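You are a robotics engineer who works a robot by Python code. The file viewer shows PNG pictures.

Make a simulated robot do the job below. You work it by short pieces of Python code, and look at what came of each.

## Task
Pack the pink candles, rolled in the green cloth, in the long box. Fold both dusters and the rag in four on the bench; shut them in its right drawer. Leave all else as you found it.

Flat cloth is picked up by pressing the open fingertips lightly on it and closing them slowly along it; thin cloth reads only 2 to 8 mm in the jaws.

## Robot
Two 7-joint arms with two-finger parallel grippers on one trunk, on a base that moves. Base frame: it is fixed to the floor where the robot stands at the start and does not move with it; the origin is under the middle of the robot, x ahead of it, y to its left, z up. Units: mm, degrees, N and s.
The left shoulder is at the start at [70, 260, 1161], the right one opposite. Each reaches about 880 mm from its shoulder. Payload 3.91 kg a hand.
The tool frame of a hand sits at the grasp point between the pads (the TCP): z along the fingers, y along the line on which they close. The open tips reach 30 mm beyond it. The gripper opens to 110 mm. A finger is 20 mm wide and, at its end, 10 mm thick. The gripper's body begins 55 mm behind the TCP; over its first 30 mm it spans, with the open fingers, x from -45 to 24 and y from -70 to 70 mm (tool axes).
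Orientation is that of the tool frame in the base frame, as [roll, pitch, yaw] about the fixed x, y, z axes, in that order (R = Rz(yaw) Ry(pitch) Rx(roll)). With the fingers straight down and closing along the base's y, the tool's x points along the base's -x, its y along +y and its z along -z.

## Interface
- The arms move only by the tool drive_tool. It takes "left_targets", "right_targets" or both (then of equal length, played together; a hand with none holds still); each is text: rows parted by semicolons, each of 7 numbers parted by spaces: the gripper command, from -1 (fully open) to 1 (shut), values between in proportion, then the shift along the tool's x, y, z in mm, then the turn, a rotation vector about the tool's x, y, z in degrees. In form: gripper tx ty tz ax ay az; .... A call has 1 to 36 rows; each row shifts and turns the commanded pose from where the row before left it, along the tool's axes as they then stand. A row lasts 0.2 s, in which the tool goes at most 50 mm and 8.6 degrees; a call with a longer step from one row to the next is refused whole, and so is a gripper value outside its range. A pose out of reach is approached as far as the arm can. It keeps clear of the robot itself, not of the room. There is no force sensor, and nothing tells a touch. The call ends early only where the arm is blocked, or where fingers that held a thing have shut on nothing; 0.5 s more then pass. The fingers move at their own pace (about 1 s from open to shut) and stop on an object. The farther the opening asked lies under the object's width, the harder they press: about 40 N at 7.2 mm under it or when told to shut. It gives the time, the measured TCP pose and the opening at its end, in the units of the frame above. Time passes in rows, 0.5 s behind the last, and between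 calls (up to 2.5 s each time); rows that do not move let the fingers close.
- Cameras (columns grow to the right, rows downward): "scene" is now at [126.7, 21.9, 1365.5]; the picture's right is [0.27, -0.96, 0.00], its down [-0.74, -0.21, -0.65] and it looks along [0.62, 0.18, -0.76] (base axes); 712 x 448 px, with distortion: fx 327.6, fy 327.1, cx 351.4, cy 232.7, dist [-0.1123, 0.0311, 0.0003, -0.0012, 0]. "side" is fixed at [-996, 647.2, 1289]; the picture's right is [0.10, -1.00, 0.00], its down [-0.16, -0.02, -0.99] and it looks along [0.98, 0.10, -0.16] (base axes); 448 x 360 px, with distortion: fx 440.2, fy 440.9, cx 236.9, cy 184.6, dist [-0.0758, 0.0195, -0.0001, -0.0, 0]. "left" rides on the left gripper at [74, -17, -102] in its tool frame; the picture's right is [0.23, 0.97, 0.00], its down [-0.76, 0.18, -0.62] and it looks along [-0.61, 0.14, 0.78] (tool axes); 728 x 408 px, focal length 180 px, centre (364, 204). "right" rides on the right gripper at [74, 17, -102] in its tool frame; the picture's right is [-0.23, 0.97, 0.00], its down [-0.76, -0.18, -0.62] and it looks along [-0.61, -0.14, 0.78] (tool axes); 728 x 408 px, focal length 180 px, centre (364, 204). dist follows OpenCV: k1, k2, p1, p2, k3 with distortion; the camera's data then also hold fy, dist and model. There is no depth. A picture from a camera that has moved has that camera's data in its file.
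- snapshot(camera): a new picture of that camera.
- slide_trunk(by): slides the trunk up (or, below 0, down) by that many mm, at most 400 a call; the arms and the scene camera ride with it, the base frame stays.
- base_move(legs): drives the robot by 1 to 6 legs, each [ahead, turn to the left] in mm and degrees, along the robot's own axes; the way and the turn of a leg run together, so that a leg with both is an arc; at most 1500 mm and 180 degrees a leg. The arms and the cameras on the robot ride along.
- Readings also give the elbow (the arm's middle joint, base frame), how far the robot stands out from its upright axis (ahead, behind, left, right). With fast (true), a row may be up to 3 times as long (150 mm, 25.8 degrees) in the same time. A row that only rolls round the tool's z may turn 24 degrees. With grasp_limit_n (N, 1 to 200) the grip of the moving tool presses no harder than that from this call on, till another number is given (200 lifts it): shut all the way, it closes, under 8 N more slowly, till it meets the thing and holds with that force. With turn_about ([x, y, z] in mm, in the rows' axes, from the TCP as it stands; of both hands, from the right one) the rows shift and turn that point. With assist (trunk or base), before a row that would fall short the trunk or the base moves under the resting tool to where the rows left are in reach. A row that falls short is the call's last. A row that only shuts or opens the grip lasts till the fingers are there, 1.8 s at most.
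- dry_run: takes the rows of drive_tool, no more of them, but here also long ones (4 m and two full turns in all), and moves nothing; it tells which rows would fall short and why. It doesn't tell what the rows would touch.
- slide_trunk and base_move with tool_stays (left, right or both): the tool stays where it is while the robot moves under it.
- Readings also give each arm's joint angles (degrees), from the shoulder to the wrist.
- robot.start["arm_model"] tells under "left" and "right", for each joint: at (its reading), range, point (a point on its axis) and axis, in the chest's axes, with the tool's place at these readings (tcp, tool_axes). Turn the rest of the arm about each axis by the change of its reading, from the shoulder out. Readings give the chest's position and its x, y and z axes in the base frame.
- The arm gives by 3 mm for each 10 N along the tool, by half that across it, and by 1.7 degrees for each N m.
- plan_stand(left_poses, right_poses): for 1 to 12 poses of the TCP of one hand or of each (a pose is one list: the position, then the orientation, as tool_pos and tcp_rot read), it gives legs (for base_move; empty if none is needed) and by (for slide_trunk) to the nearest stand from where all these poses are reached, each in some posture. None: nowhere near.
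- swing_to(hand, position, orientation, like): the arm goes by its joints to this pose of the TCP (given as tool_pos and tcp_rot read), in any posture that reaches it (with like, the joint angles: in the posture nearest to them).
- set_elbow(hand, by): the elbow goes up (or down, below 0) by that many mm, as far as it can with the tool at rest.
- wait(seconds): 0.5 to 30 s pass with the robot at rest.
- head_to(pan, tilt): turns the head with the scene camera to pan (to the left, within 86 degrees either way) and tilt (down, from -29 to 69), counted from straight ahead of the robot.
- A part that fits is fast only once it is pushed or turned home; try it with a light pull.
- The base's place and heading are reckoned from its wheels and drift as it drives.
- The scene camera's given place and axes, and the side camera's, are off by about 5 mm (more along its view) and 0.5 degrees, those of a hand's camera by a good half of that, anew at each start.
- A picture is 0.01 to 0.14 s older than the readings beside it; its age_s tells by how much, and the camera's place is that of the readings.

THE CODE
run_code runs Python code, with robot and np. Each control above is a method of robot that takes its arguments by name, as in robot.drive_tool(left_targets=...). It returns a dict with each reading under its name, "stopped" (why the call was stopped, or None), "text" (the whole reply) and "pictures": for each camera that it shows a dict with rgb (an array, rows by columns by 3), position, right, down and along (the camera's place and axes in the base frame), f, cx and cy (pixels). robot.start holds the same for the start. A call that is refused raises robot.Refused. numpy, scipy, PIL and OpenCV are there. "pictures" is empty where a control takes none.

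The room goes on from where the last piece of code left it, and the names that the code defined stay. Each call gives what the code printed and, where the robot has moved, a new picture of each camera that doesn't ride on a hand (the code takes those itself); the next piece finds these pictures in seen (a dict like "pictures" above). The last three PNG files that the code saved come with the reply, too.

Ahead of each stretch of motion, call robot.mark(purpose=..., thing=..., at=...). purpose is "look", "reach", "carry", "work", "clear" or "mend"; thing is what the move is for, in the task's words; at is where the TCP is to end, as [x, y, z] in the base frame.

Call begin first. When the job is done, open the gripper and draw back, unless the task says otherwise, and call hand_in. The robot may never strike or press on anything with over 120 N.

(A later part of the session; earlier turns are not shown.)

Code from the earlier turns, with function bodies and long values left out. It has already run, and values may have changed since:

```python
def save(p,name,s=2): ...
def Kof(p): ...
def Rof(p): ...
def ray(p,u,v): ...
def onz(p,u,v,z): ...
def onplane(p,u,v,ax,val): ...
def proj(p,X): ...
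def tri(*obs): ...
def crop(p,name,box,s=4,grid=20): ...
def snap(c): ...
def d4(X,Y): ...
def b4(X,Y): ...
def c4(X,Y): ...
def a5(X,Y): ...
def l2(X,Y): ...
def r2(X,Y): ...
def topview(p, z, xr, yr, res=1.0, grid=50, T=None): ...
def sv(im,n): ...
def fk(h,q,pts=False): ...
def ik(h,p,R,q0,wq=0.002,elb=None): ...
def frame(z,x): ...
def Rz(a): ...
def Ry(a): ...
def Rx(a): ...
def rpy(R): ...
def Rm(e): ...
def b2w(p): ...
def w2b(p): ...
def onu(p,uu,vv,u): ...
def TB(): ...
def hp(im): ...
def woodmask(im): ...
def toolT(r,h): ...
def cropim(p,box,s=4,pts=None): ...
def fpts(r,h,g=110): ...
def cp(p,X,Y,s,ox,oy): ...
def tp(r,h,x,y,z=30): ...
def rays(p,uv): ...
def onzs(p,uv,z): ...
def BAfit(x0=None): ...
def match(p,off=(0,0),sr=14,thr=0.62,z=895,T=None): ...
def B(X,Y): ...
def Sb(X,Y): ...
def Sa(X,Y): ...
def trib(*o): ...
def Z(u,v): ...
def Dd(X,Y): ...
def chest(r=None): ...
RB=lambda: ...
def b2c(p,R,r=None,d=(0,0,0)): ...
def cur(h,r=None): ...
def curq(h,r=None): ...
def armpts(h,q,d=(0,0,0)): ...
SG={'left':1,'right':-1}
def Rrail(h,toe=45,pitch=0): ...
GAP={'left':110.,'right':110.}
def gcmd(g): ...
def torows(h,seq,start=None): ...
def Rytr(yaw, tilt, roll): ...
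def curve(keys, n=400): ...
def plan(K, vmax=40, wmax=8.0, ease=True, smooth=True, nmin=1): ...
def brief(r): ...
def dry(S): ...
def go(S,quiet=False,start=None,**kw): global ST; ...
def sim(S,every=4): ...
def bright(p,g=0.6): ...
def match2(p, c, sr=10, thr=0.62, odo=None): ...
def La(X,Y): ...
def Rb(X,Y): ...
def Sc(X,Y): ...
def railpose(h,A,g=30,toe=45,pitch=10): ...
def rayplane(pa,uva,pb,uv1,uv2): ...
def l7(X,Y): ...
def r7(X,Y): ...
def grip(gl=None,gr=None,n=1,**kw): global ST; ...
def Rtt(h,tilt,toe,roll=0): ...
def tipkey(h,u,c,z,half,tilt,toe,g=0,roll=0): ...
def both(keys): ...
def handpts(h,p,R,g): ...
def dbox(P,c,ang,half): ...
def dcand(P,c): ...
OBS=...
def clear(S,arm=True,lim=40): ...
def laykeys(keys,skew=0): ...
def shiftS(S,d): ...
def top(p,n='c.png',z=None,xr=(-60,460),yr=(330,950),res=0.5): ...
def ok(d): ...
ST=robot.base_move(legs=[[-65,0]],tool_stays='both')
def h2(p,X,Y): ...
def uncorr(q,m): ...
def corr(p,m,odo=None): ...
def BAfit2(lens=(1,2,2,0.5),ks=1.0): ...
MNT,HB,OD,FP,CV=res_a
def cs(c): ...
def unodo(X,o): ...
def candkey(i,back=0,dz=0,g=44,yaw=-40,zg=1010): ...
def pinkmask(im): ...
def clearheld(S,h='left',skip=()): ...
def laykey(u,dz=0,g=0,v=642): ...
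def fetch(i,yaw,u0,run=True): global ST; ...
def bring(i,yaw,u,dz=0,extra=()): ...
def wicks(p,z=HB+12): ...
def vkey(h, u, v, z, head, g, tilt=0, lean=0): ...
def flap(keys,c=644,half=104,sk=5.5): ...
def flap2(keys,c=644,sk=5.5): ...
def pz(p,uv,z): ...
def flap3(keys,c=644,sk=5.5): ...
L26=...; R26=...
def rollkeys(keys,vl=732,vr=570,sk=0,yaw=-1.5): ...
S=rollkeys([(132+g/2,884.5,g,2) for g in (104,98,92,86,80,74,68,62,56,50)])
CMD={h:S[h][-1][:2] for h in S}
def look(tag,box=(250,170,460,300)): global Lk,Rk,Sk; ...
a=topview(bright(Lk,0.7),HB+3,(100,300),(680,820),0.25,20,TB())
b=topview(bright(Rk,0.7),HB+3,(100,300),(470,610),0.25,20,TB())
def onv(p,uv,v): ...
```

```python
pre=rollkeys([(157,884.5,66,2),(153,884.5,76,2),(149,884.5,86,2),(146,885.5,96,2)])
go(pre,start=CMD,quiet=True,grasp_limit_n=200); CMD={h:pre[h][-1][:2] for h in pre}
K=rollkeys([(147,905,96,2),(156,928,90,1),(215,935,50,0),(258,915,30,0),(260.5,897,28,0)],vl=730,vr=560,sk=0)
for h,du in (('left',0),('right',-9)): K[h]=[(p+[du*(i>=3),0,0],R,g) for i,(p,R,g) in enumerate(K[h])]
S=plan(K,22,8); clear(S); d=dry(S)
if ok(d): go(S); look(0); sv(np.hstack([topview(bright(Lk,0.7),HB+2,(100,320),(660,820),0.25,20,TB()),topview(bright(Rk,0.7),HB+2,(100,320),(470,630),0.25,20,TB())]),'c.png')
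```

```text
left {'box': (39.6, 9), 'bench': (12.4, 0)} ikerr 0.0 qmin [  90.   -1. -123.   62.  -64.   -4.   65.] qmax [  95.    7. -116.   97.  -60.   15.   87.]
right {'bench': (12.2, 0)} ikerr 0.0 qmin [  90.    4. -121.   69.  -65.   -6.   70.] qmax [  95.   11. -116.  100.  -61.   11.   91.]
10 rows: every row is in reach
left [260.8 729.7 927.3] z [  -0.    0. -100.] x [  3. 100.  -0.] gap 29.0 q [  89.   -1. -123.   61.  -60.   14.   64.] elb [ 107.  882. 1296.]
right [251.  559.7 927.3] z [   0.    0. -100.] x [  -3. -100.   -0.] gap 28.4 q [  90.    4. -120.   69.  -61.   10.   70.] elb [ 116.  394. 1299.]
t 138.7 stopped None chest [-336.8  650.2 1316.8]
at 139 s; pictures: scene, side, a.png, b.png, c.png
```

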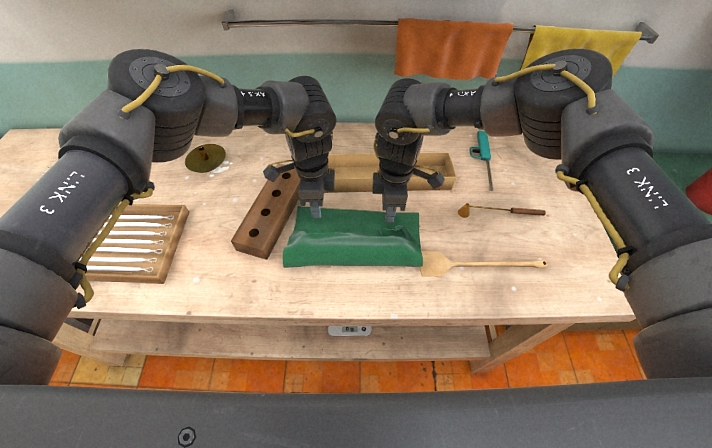

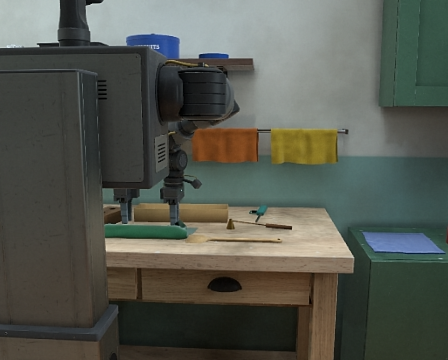

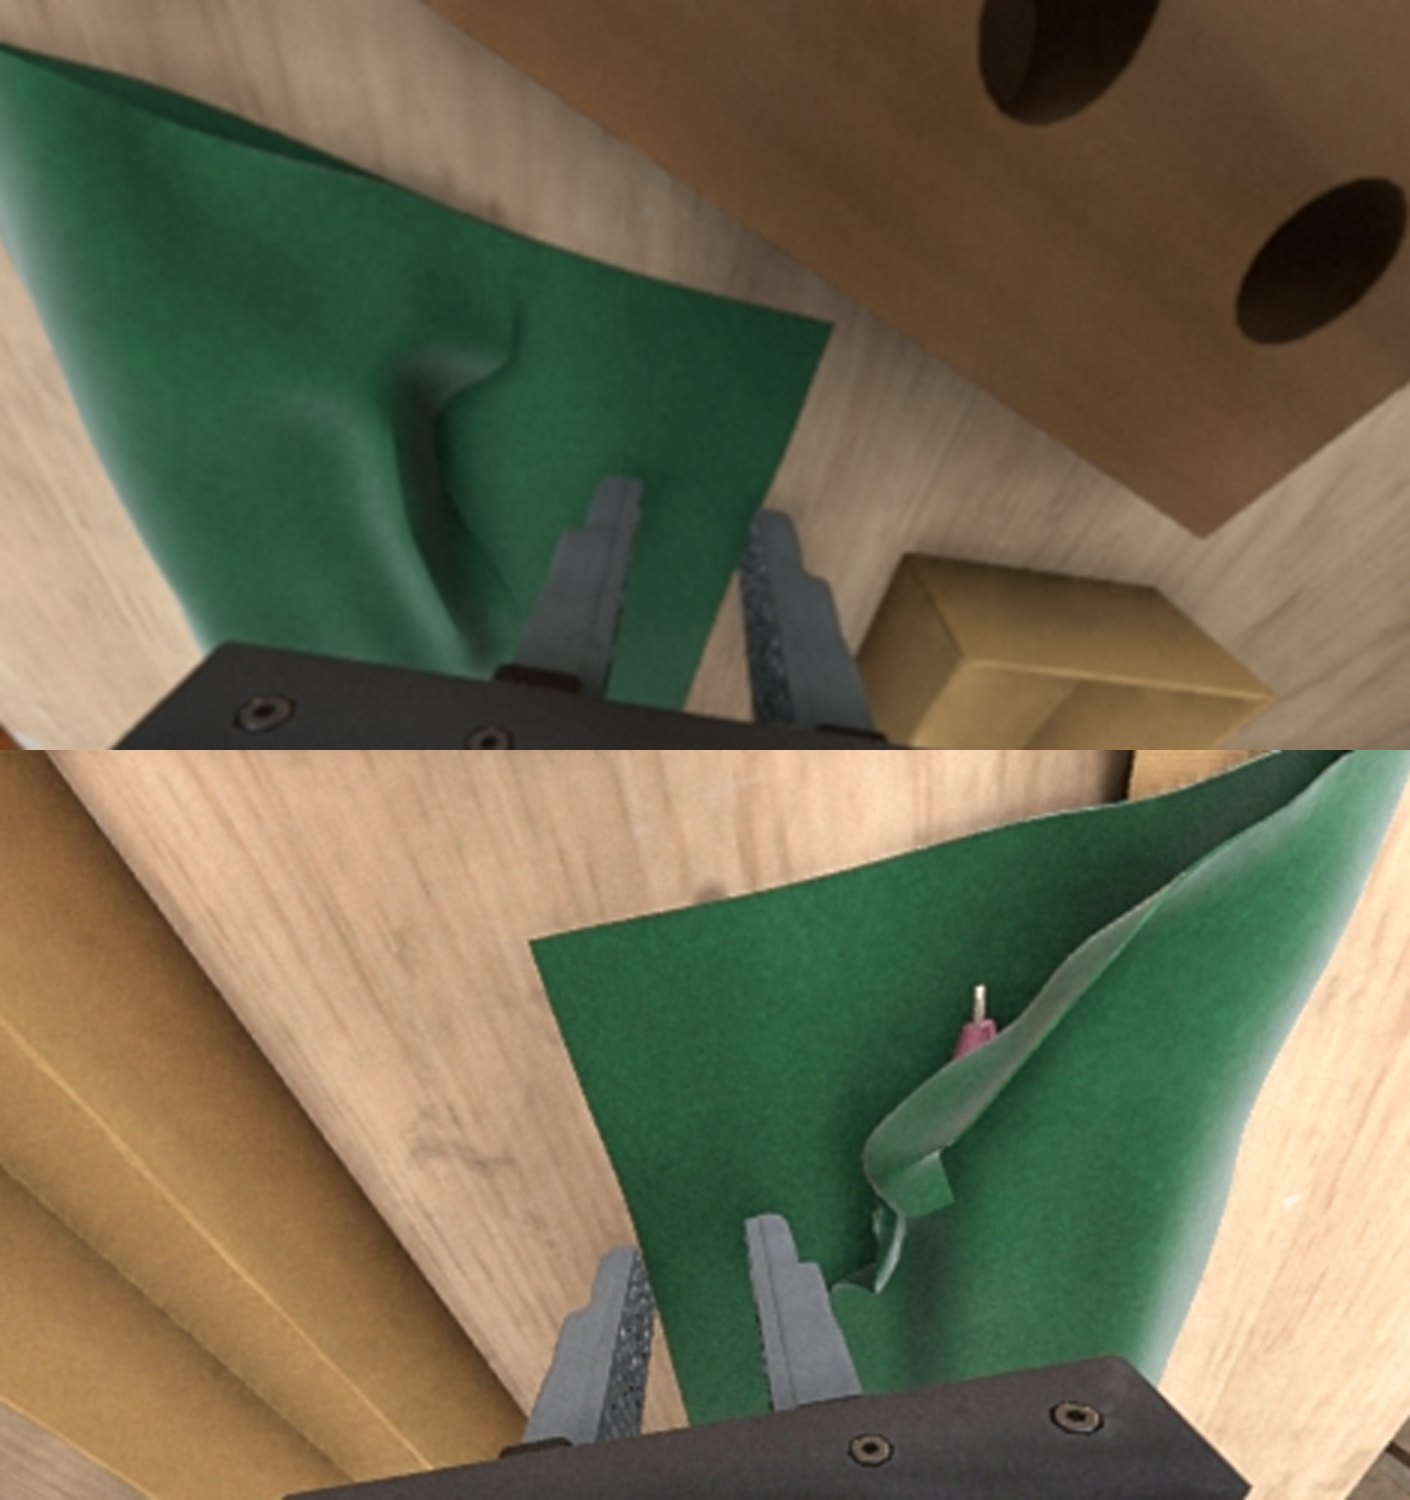

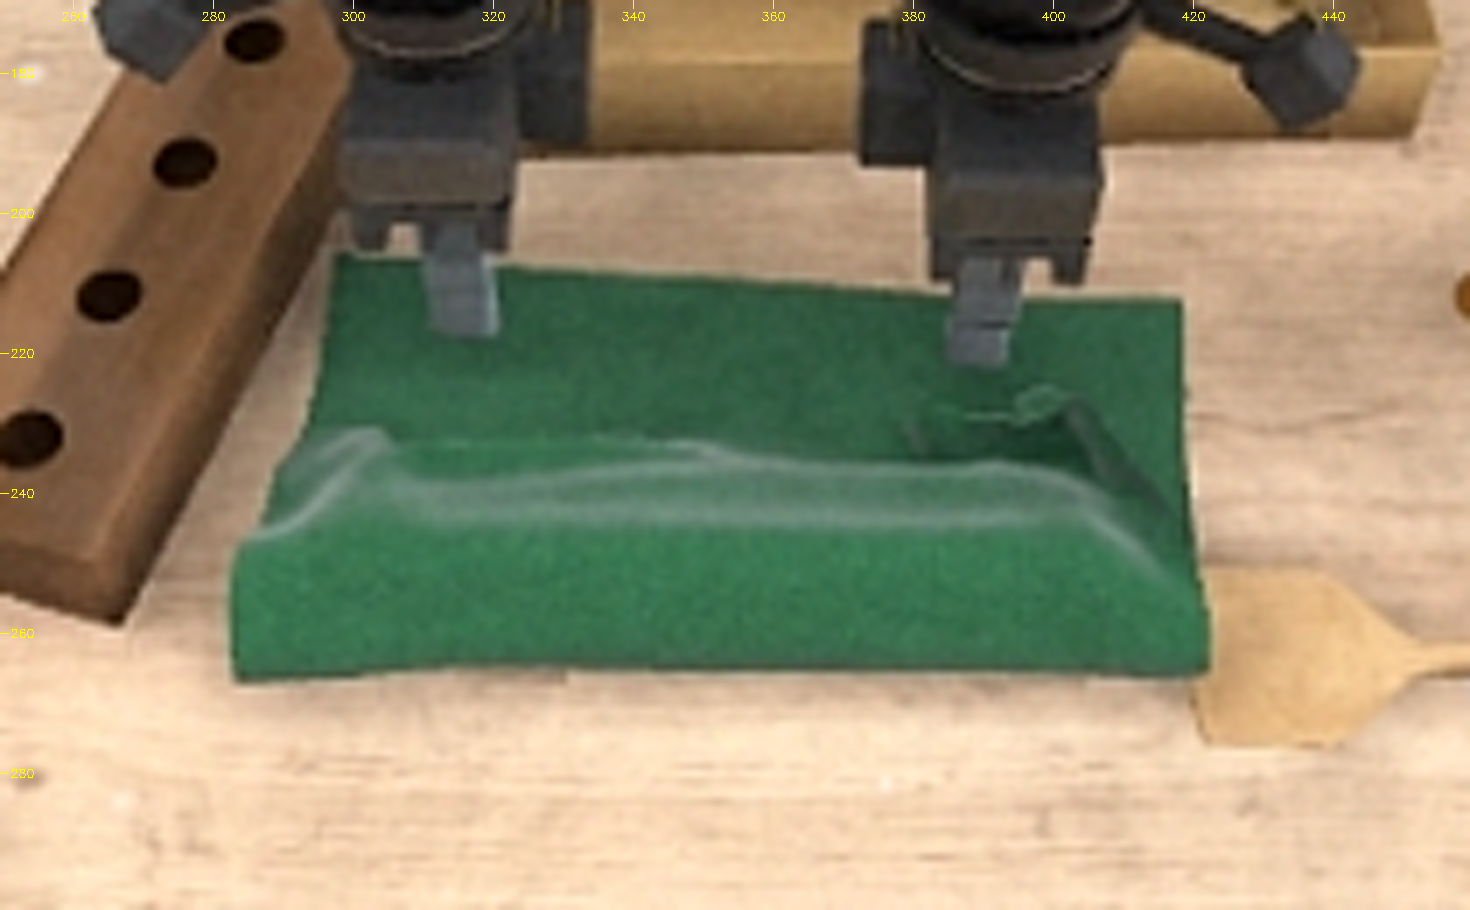

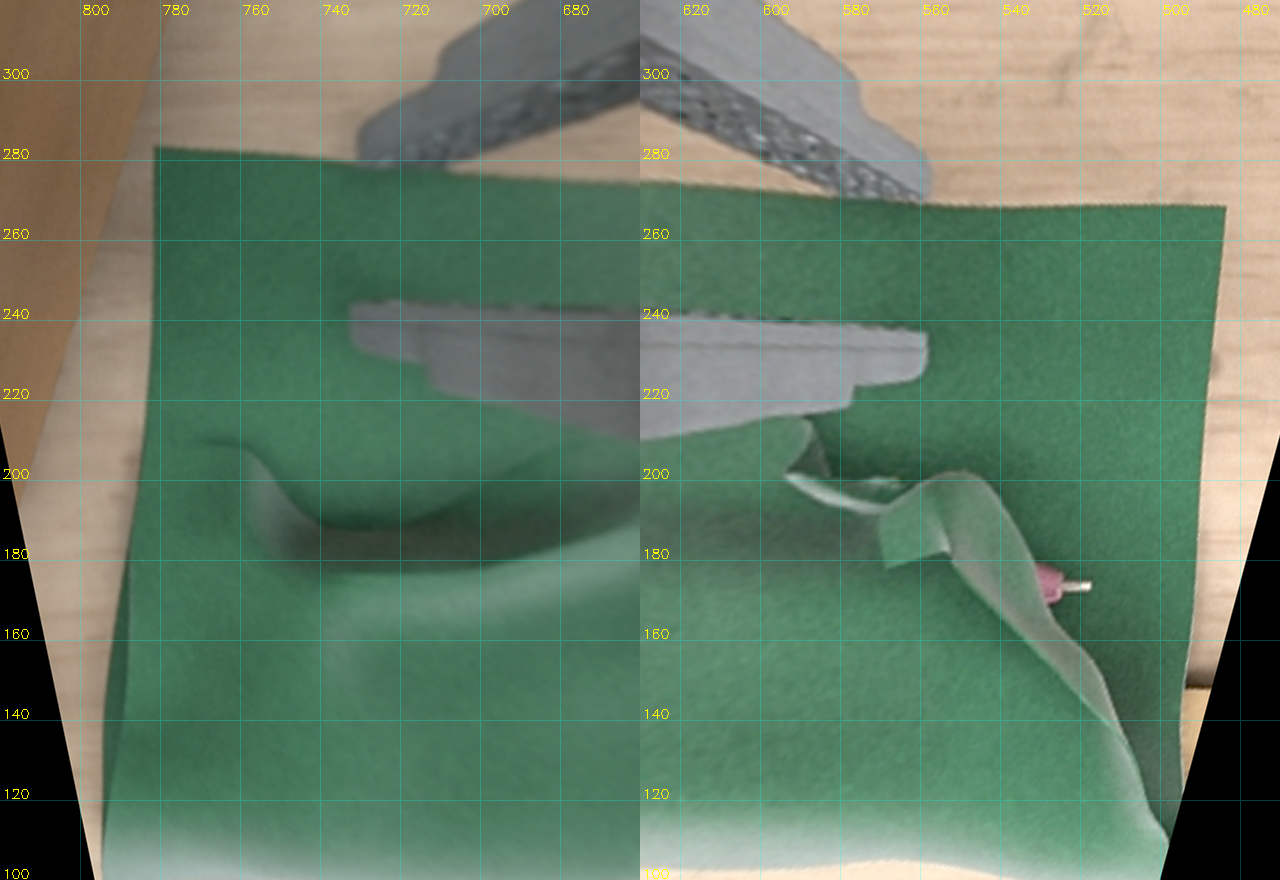

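```python
look(0)
```

```text
at 139 s; pictures: a.png, b.png
```

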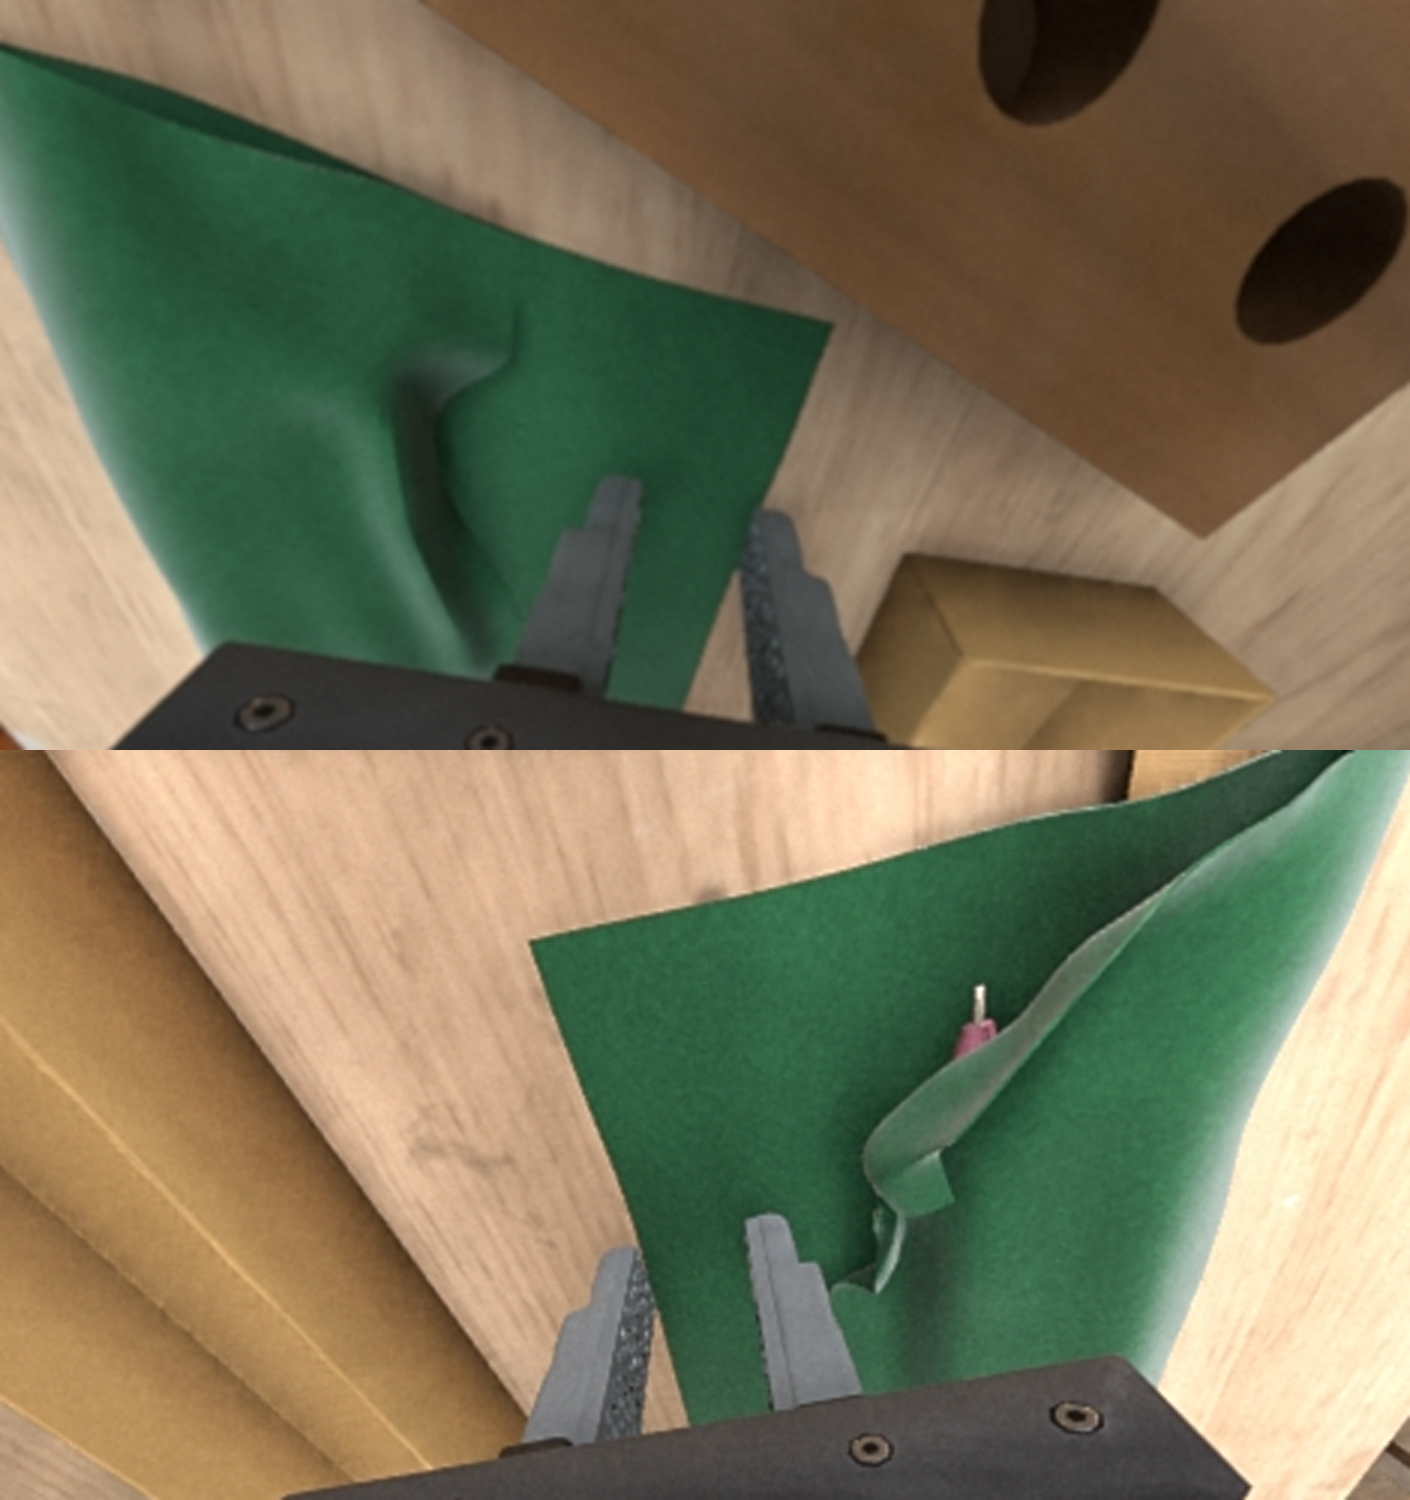

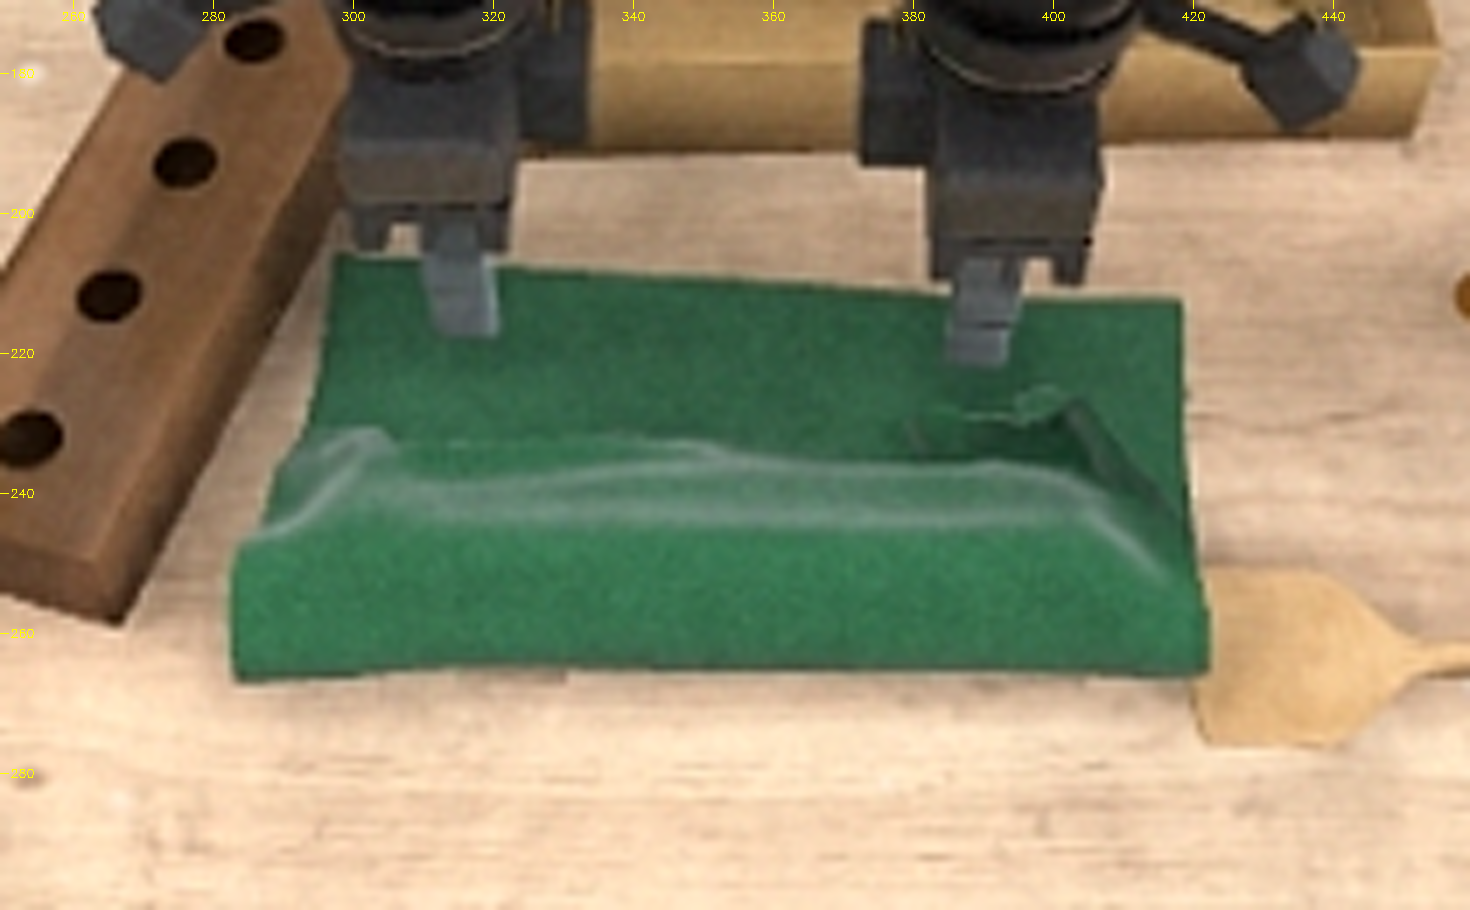

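```python
print(SG,OBS.keys(),GAP)
a=topview(Lk,881.5,(80,340),(480,820),0.5,20,TB()); b=topview(Rk,881.5,(80,340),(460,800),0.5,20,TB())
sv(np.hstack([a,b]),'a.png'); brief(ST)
```

```text
{'left': 1, 'right': -1} dict_keys(['stand', 'box', 'bench', 'shelf', 'snuffer', 'tray']) {'left': np.float64(28.0), 'right': np.float64(28.0)}
left [260.8 729.7 927.3] z [  -0.    0. -100.] x [  3. 100.  -0.] gap 29.0 q [  89.   -1. -123.   61.  -60.   14.   64.] elb [ 107.  882. 1296.]
right [251.  559.7 927.3] z [   0.    0. -100.] x [  -3. -100.   -0.] gap 28.4 q [  90.    4. -120.   69.  -61.   10.   70.] elb [ 116.  394. 1299.]
t 138.7 stopped None chest [-336.8  650.2 1316.8]
at 139 s; pictures: a.png
```

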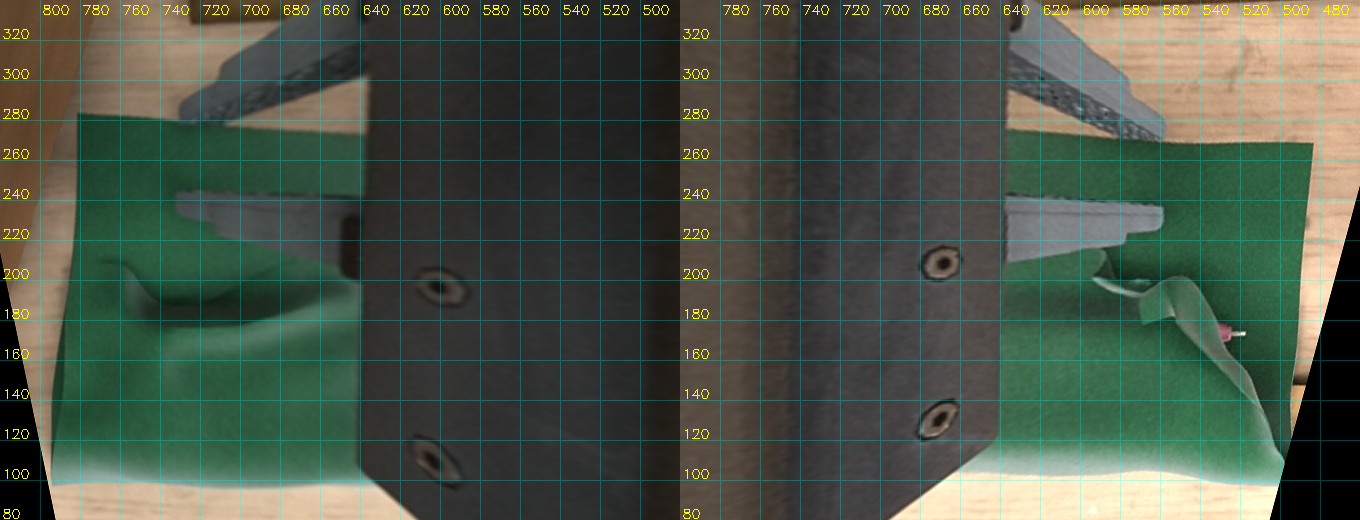

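```python
robot.mark(purpose='reach',thing='green cloth',at=b2w([247,730,909]).tolist())
U0={'left':260.3,'right':250.3}; V0={'left':729.7,'right':559.7}
seq=[(0,889,28),(0,882,28),(0,879.2,28),(0,879.2,28),(-2,879.2,24),(-4,879.2,20),(-6,879.2,16),(-8,879.2,12),(-11,879.2,6),(-13.5,879.2,0),(-13.5,879.2,0),(-13.5,879.2,0),(-13.5,879.2,0)]
S={h:[vkey(h,U0[h]+du,V0[h],z,-1.5+SG[h]*90,g) for du,z,g in seq] for h in('left','right')}
go(S); CMD={h:S[h][-1][:2] for h in S}; look(0)
```

```text
left [247.2 729.5 911.1] z [   1.   -0. -100.] x [  3. 100.  -0.] gap 1.8 q [  88.   -0. -122.   64.  -60.   11.   66.] elb [ 107.  890. 1285.]
right [237.8 560.4 911.3] z [   1.    0. -100.] x [  -3. -100.   -0.] gap 1.8 q [  88.    5. -120.   72.  -60.    7.   71.] elb [ 116.  388. 1287.]
t 141.4 stopped None chest [-337.4  650.4 1316.8]
at 141 s; pictures: scene, side, a.png, b.png
```

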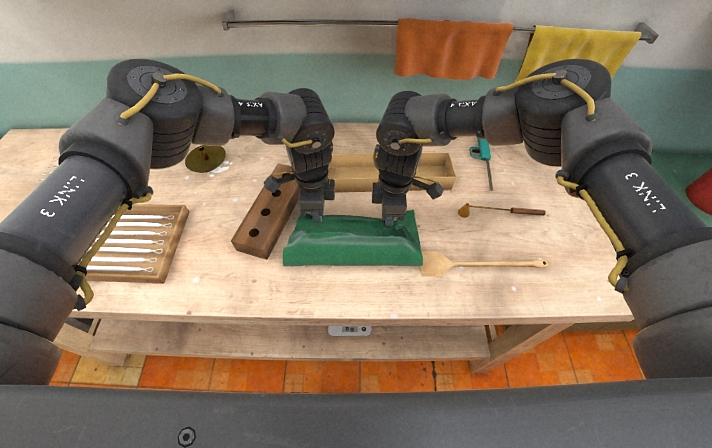

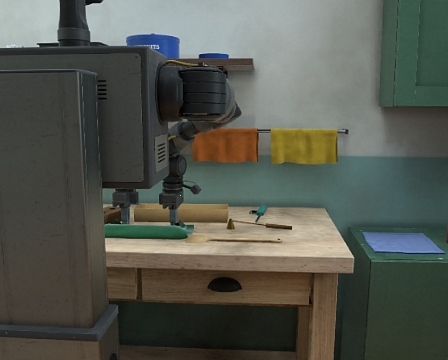

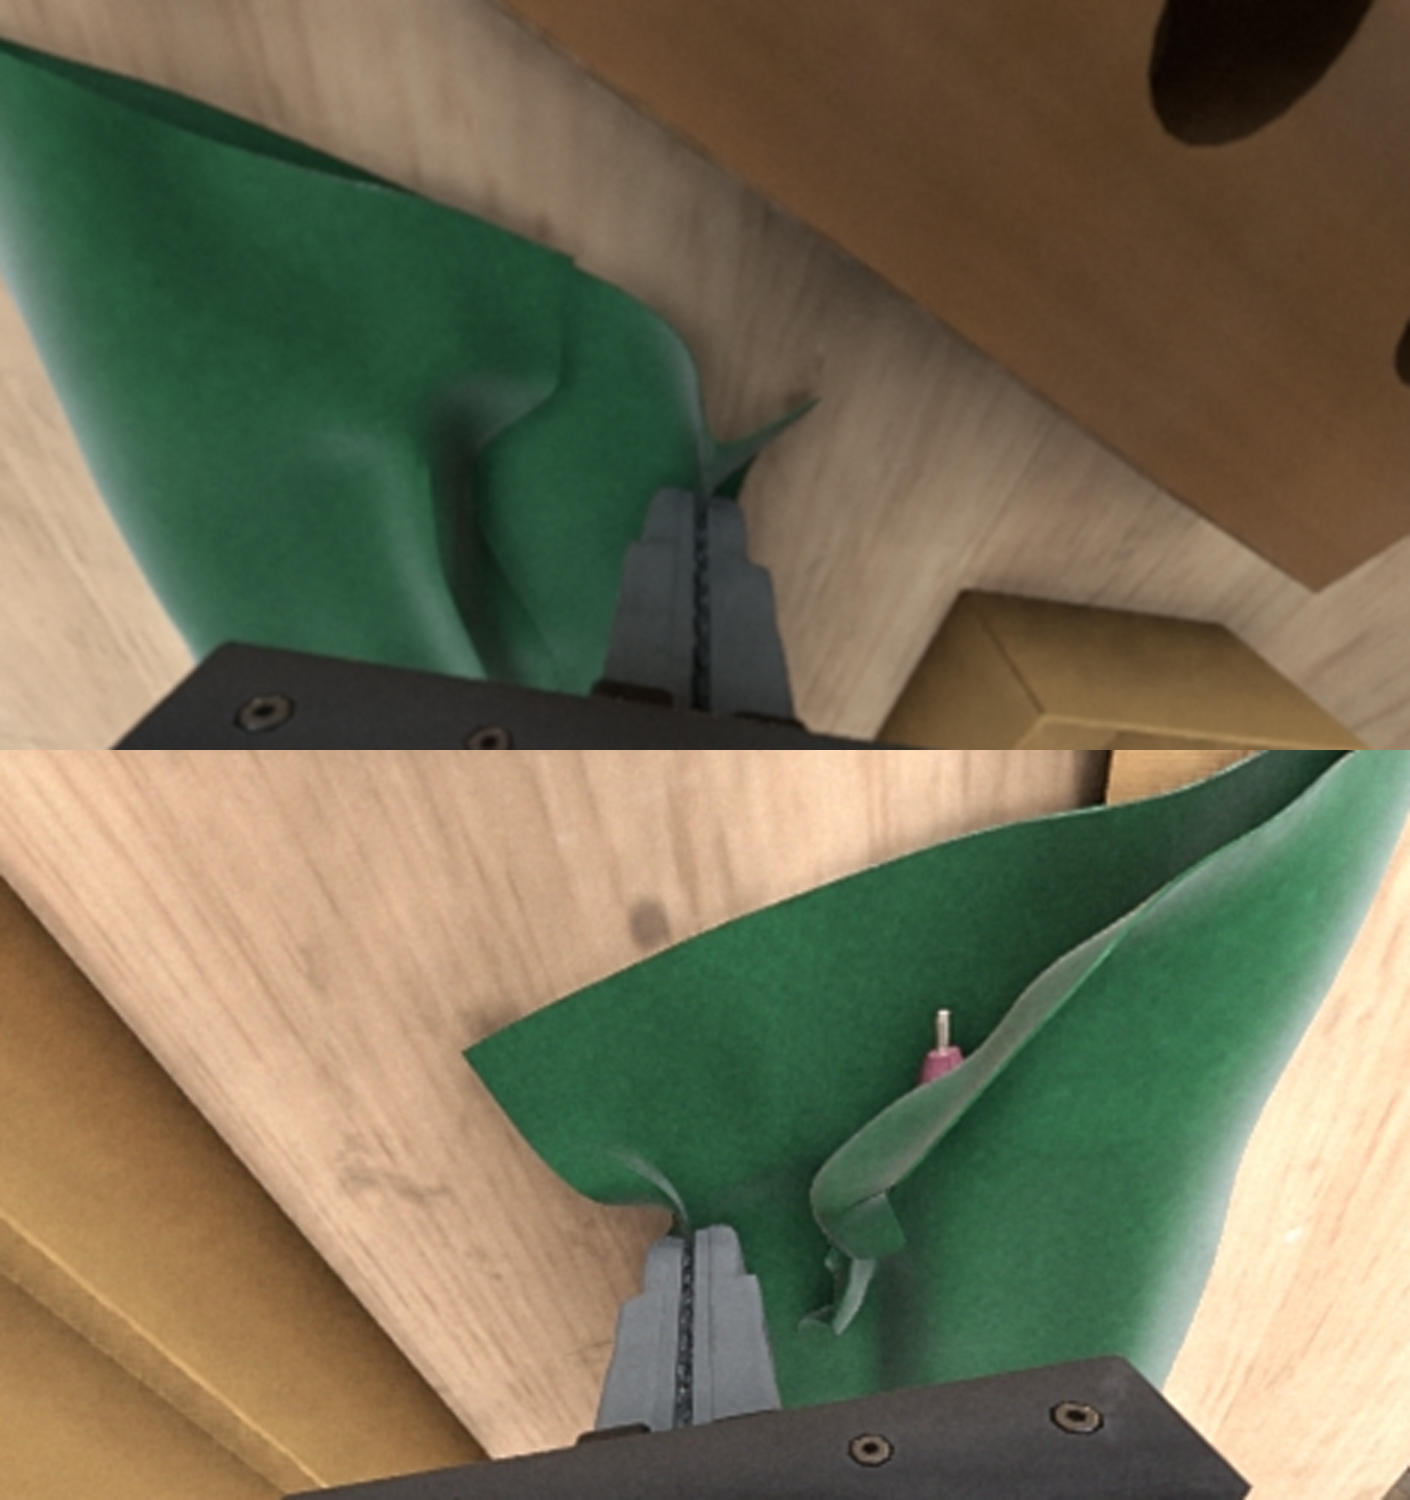

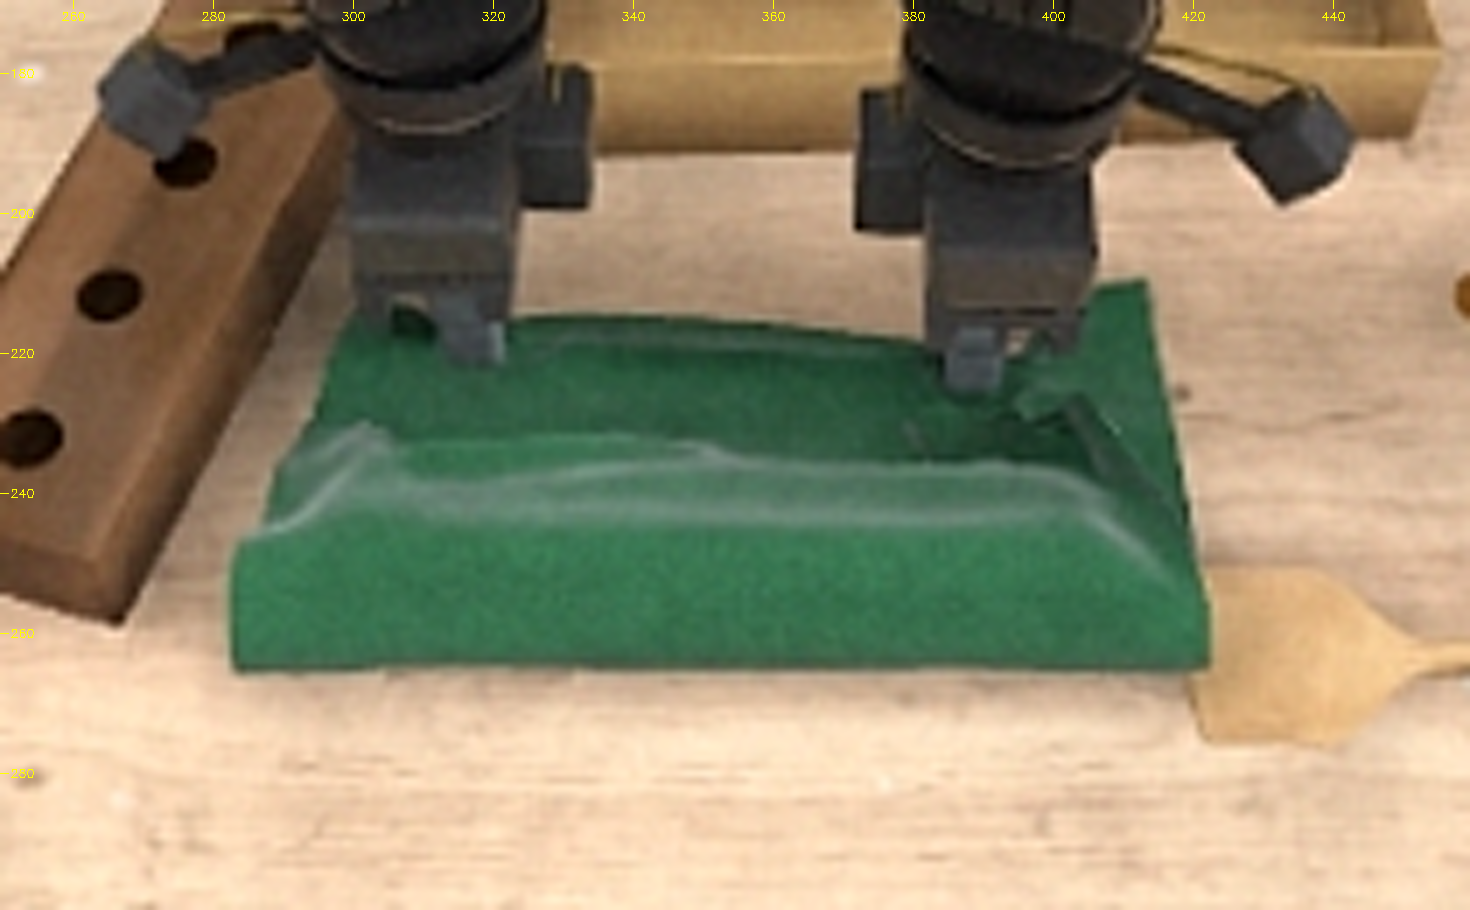

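```python
robot.mark(purpose='work',thing='green cloth',at=b2w([140,730,962]).tolist())
def inv(L,th,uc=175,r=12.5):
    t=np.radians(th); f=L-r*t
    return uc+r*np.sin(t)+f*np.cos(t),893.5-r*np.cos(t)+f*np.sin(t)
K={h:[] for h in SG}
for th,tl in((15,0),(35,4),(60,10),(90,18),(115,25),(135,30)):
    for h,L,uc in(('left',71,176),('right',65,173)):
        u,z=inv(L,th,uc); K[h].append(vkey(h,u,V0[h],z+(2 if th>100 else 0),-1.5+SG[h]*90,0,tl))
    print(th,[np.round(K[h][-1][0]+30*K[h][-1][1][:,2]) for h in K])
S=plan(K,vmax=16,wmax=4); clear(S); d=dry(S)
if ok(d['text']):
    go(S,start=CMD); CMD={h:S[h][-1][:2] for h in S}; look(0)
```

```text
15 [array([245., 730., 899.]), array([236., 560., 897.])]
35 [array([235., 730., 920.]), array([227., 560., 916.])]
60 [array([216., 730., 937.]), array([210., 560., 932.])]
90 [array([188., 730., 945.]), array([186., 560., 939.])]
115 [array([168., 730., 942.]), array([167., 560., 937.])]
135 [array([155., 730., 934.]), array([157., 560., 929.])]
left {'bench': (9.4, 0)} ikerr 0.0 qmin [  89.    0. -123.   65.  -70.  -38.   66.] qmax [  96.    7. -117.  115.  -60.   11.  112.]
right {'bench': (8.7, 0)} ikerr 0.0 qmin [  89.    5. -123.   72.  -71.  -40.   72.] qmax [  95.   11. -117.  117.  -61.    7.  116.]
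11 rows: every row is in reach
left [140.7 729.1 960. ] z [ 50.  -0. -87.] x [  2. 100.   1.] gap 1.8 q [  93.    2. -122.  115.  -71.  -38.  112.] elb [ 109.  901. 1323.]
right [141.9 560.4 955.9] z [ 50.   0. -87.] x [  -2. -100.   -1.] gap 1.8 q [  92.    5. -123.  117.  -72.  -40.  116.] elb [ 117.  390. 1316.]
t 144.0 stopped None chest [-336.5  650.5 1320.5]
at 144 s; pictures: scene, side, a.png, b.png
```

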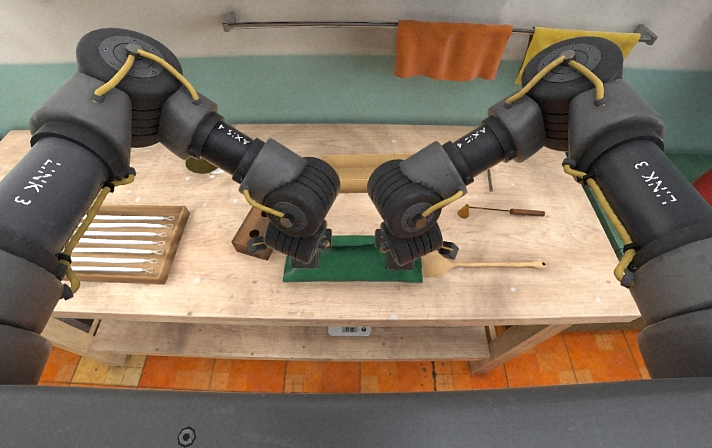

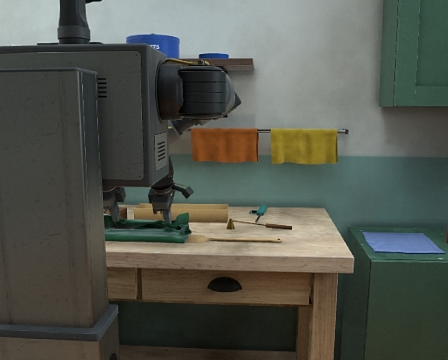

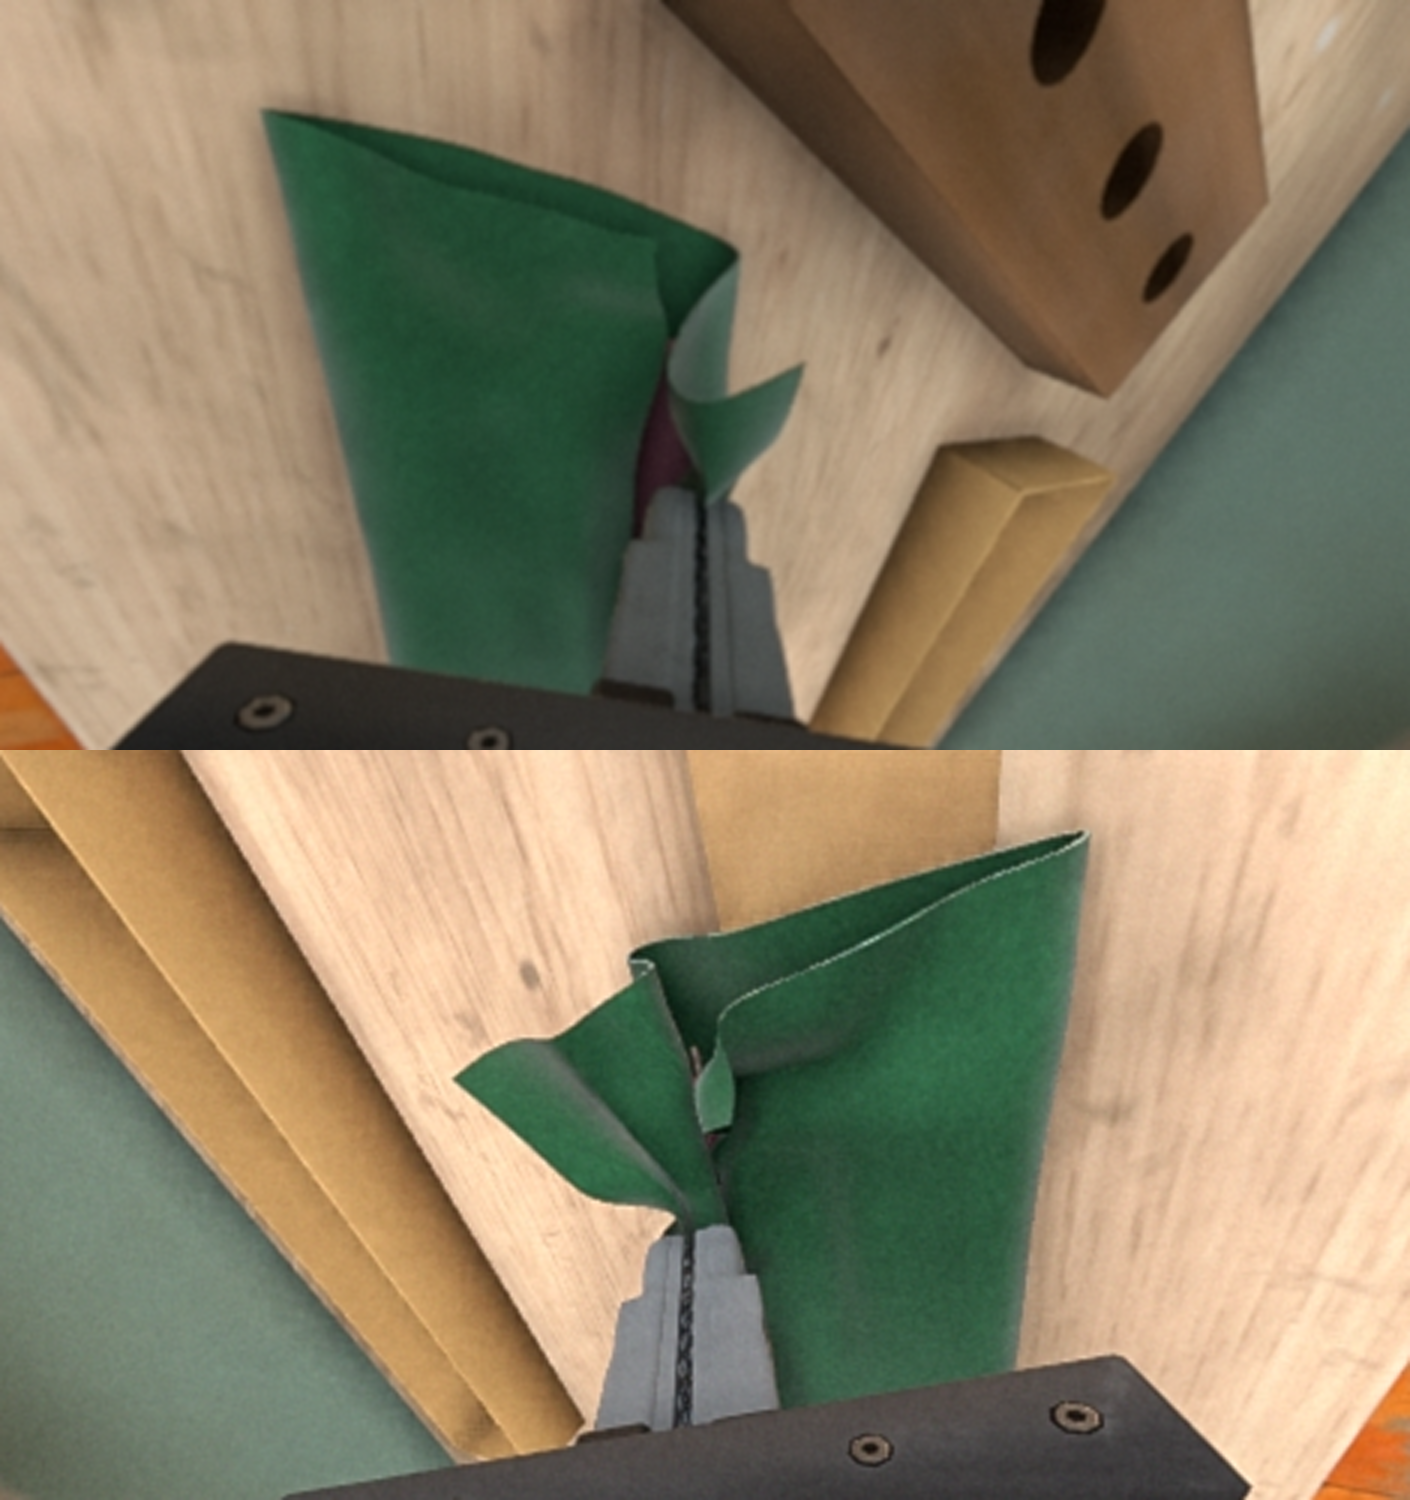

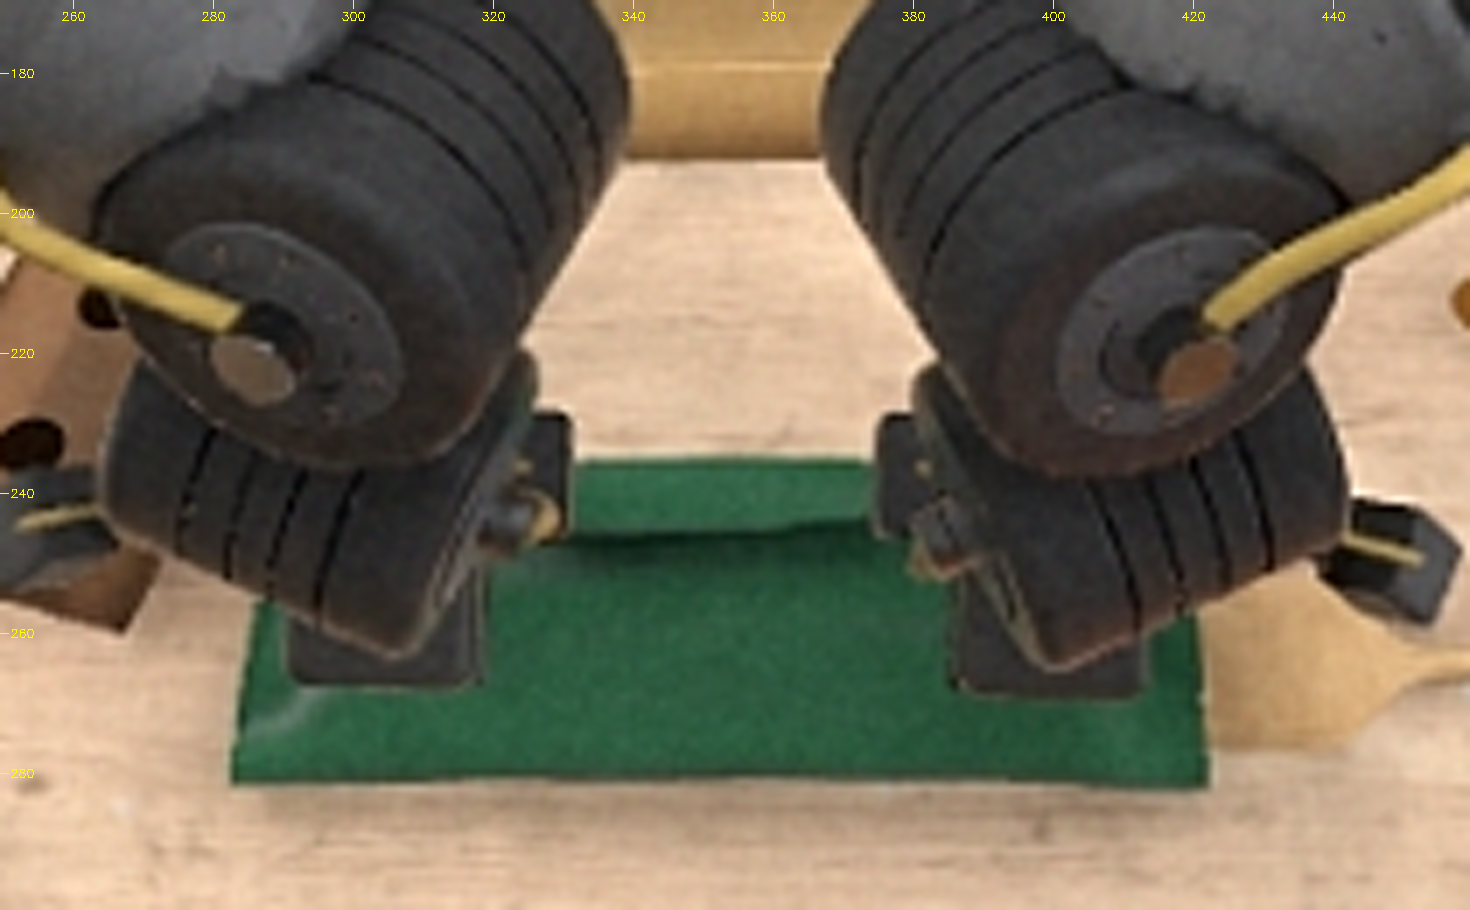

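```python
a=topview(Lk,900,(0,260),(560,860),0.4,20,TB()); b=topview(Rk,900,(0,260),(420,720),0.4,20,TB())
sv(np.hstack([a,b]),'a.png')
sv(np.hstack([topview(Lk,882,(0,260),(560,860),0.4,20,TB()),topview(Rk,882,(0,260),(420,720),0.4,20,TB())]),'b.png')
top(Sk,'c.png',z=893,xr=(-20,300),yr=(420,860),res=0.4)
```

```text
at 144 s; pictures: a.png, b.png, c.png
```

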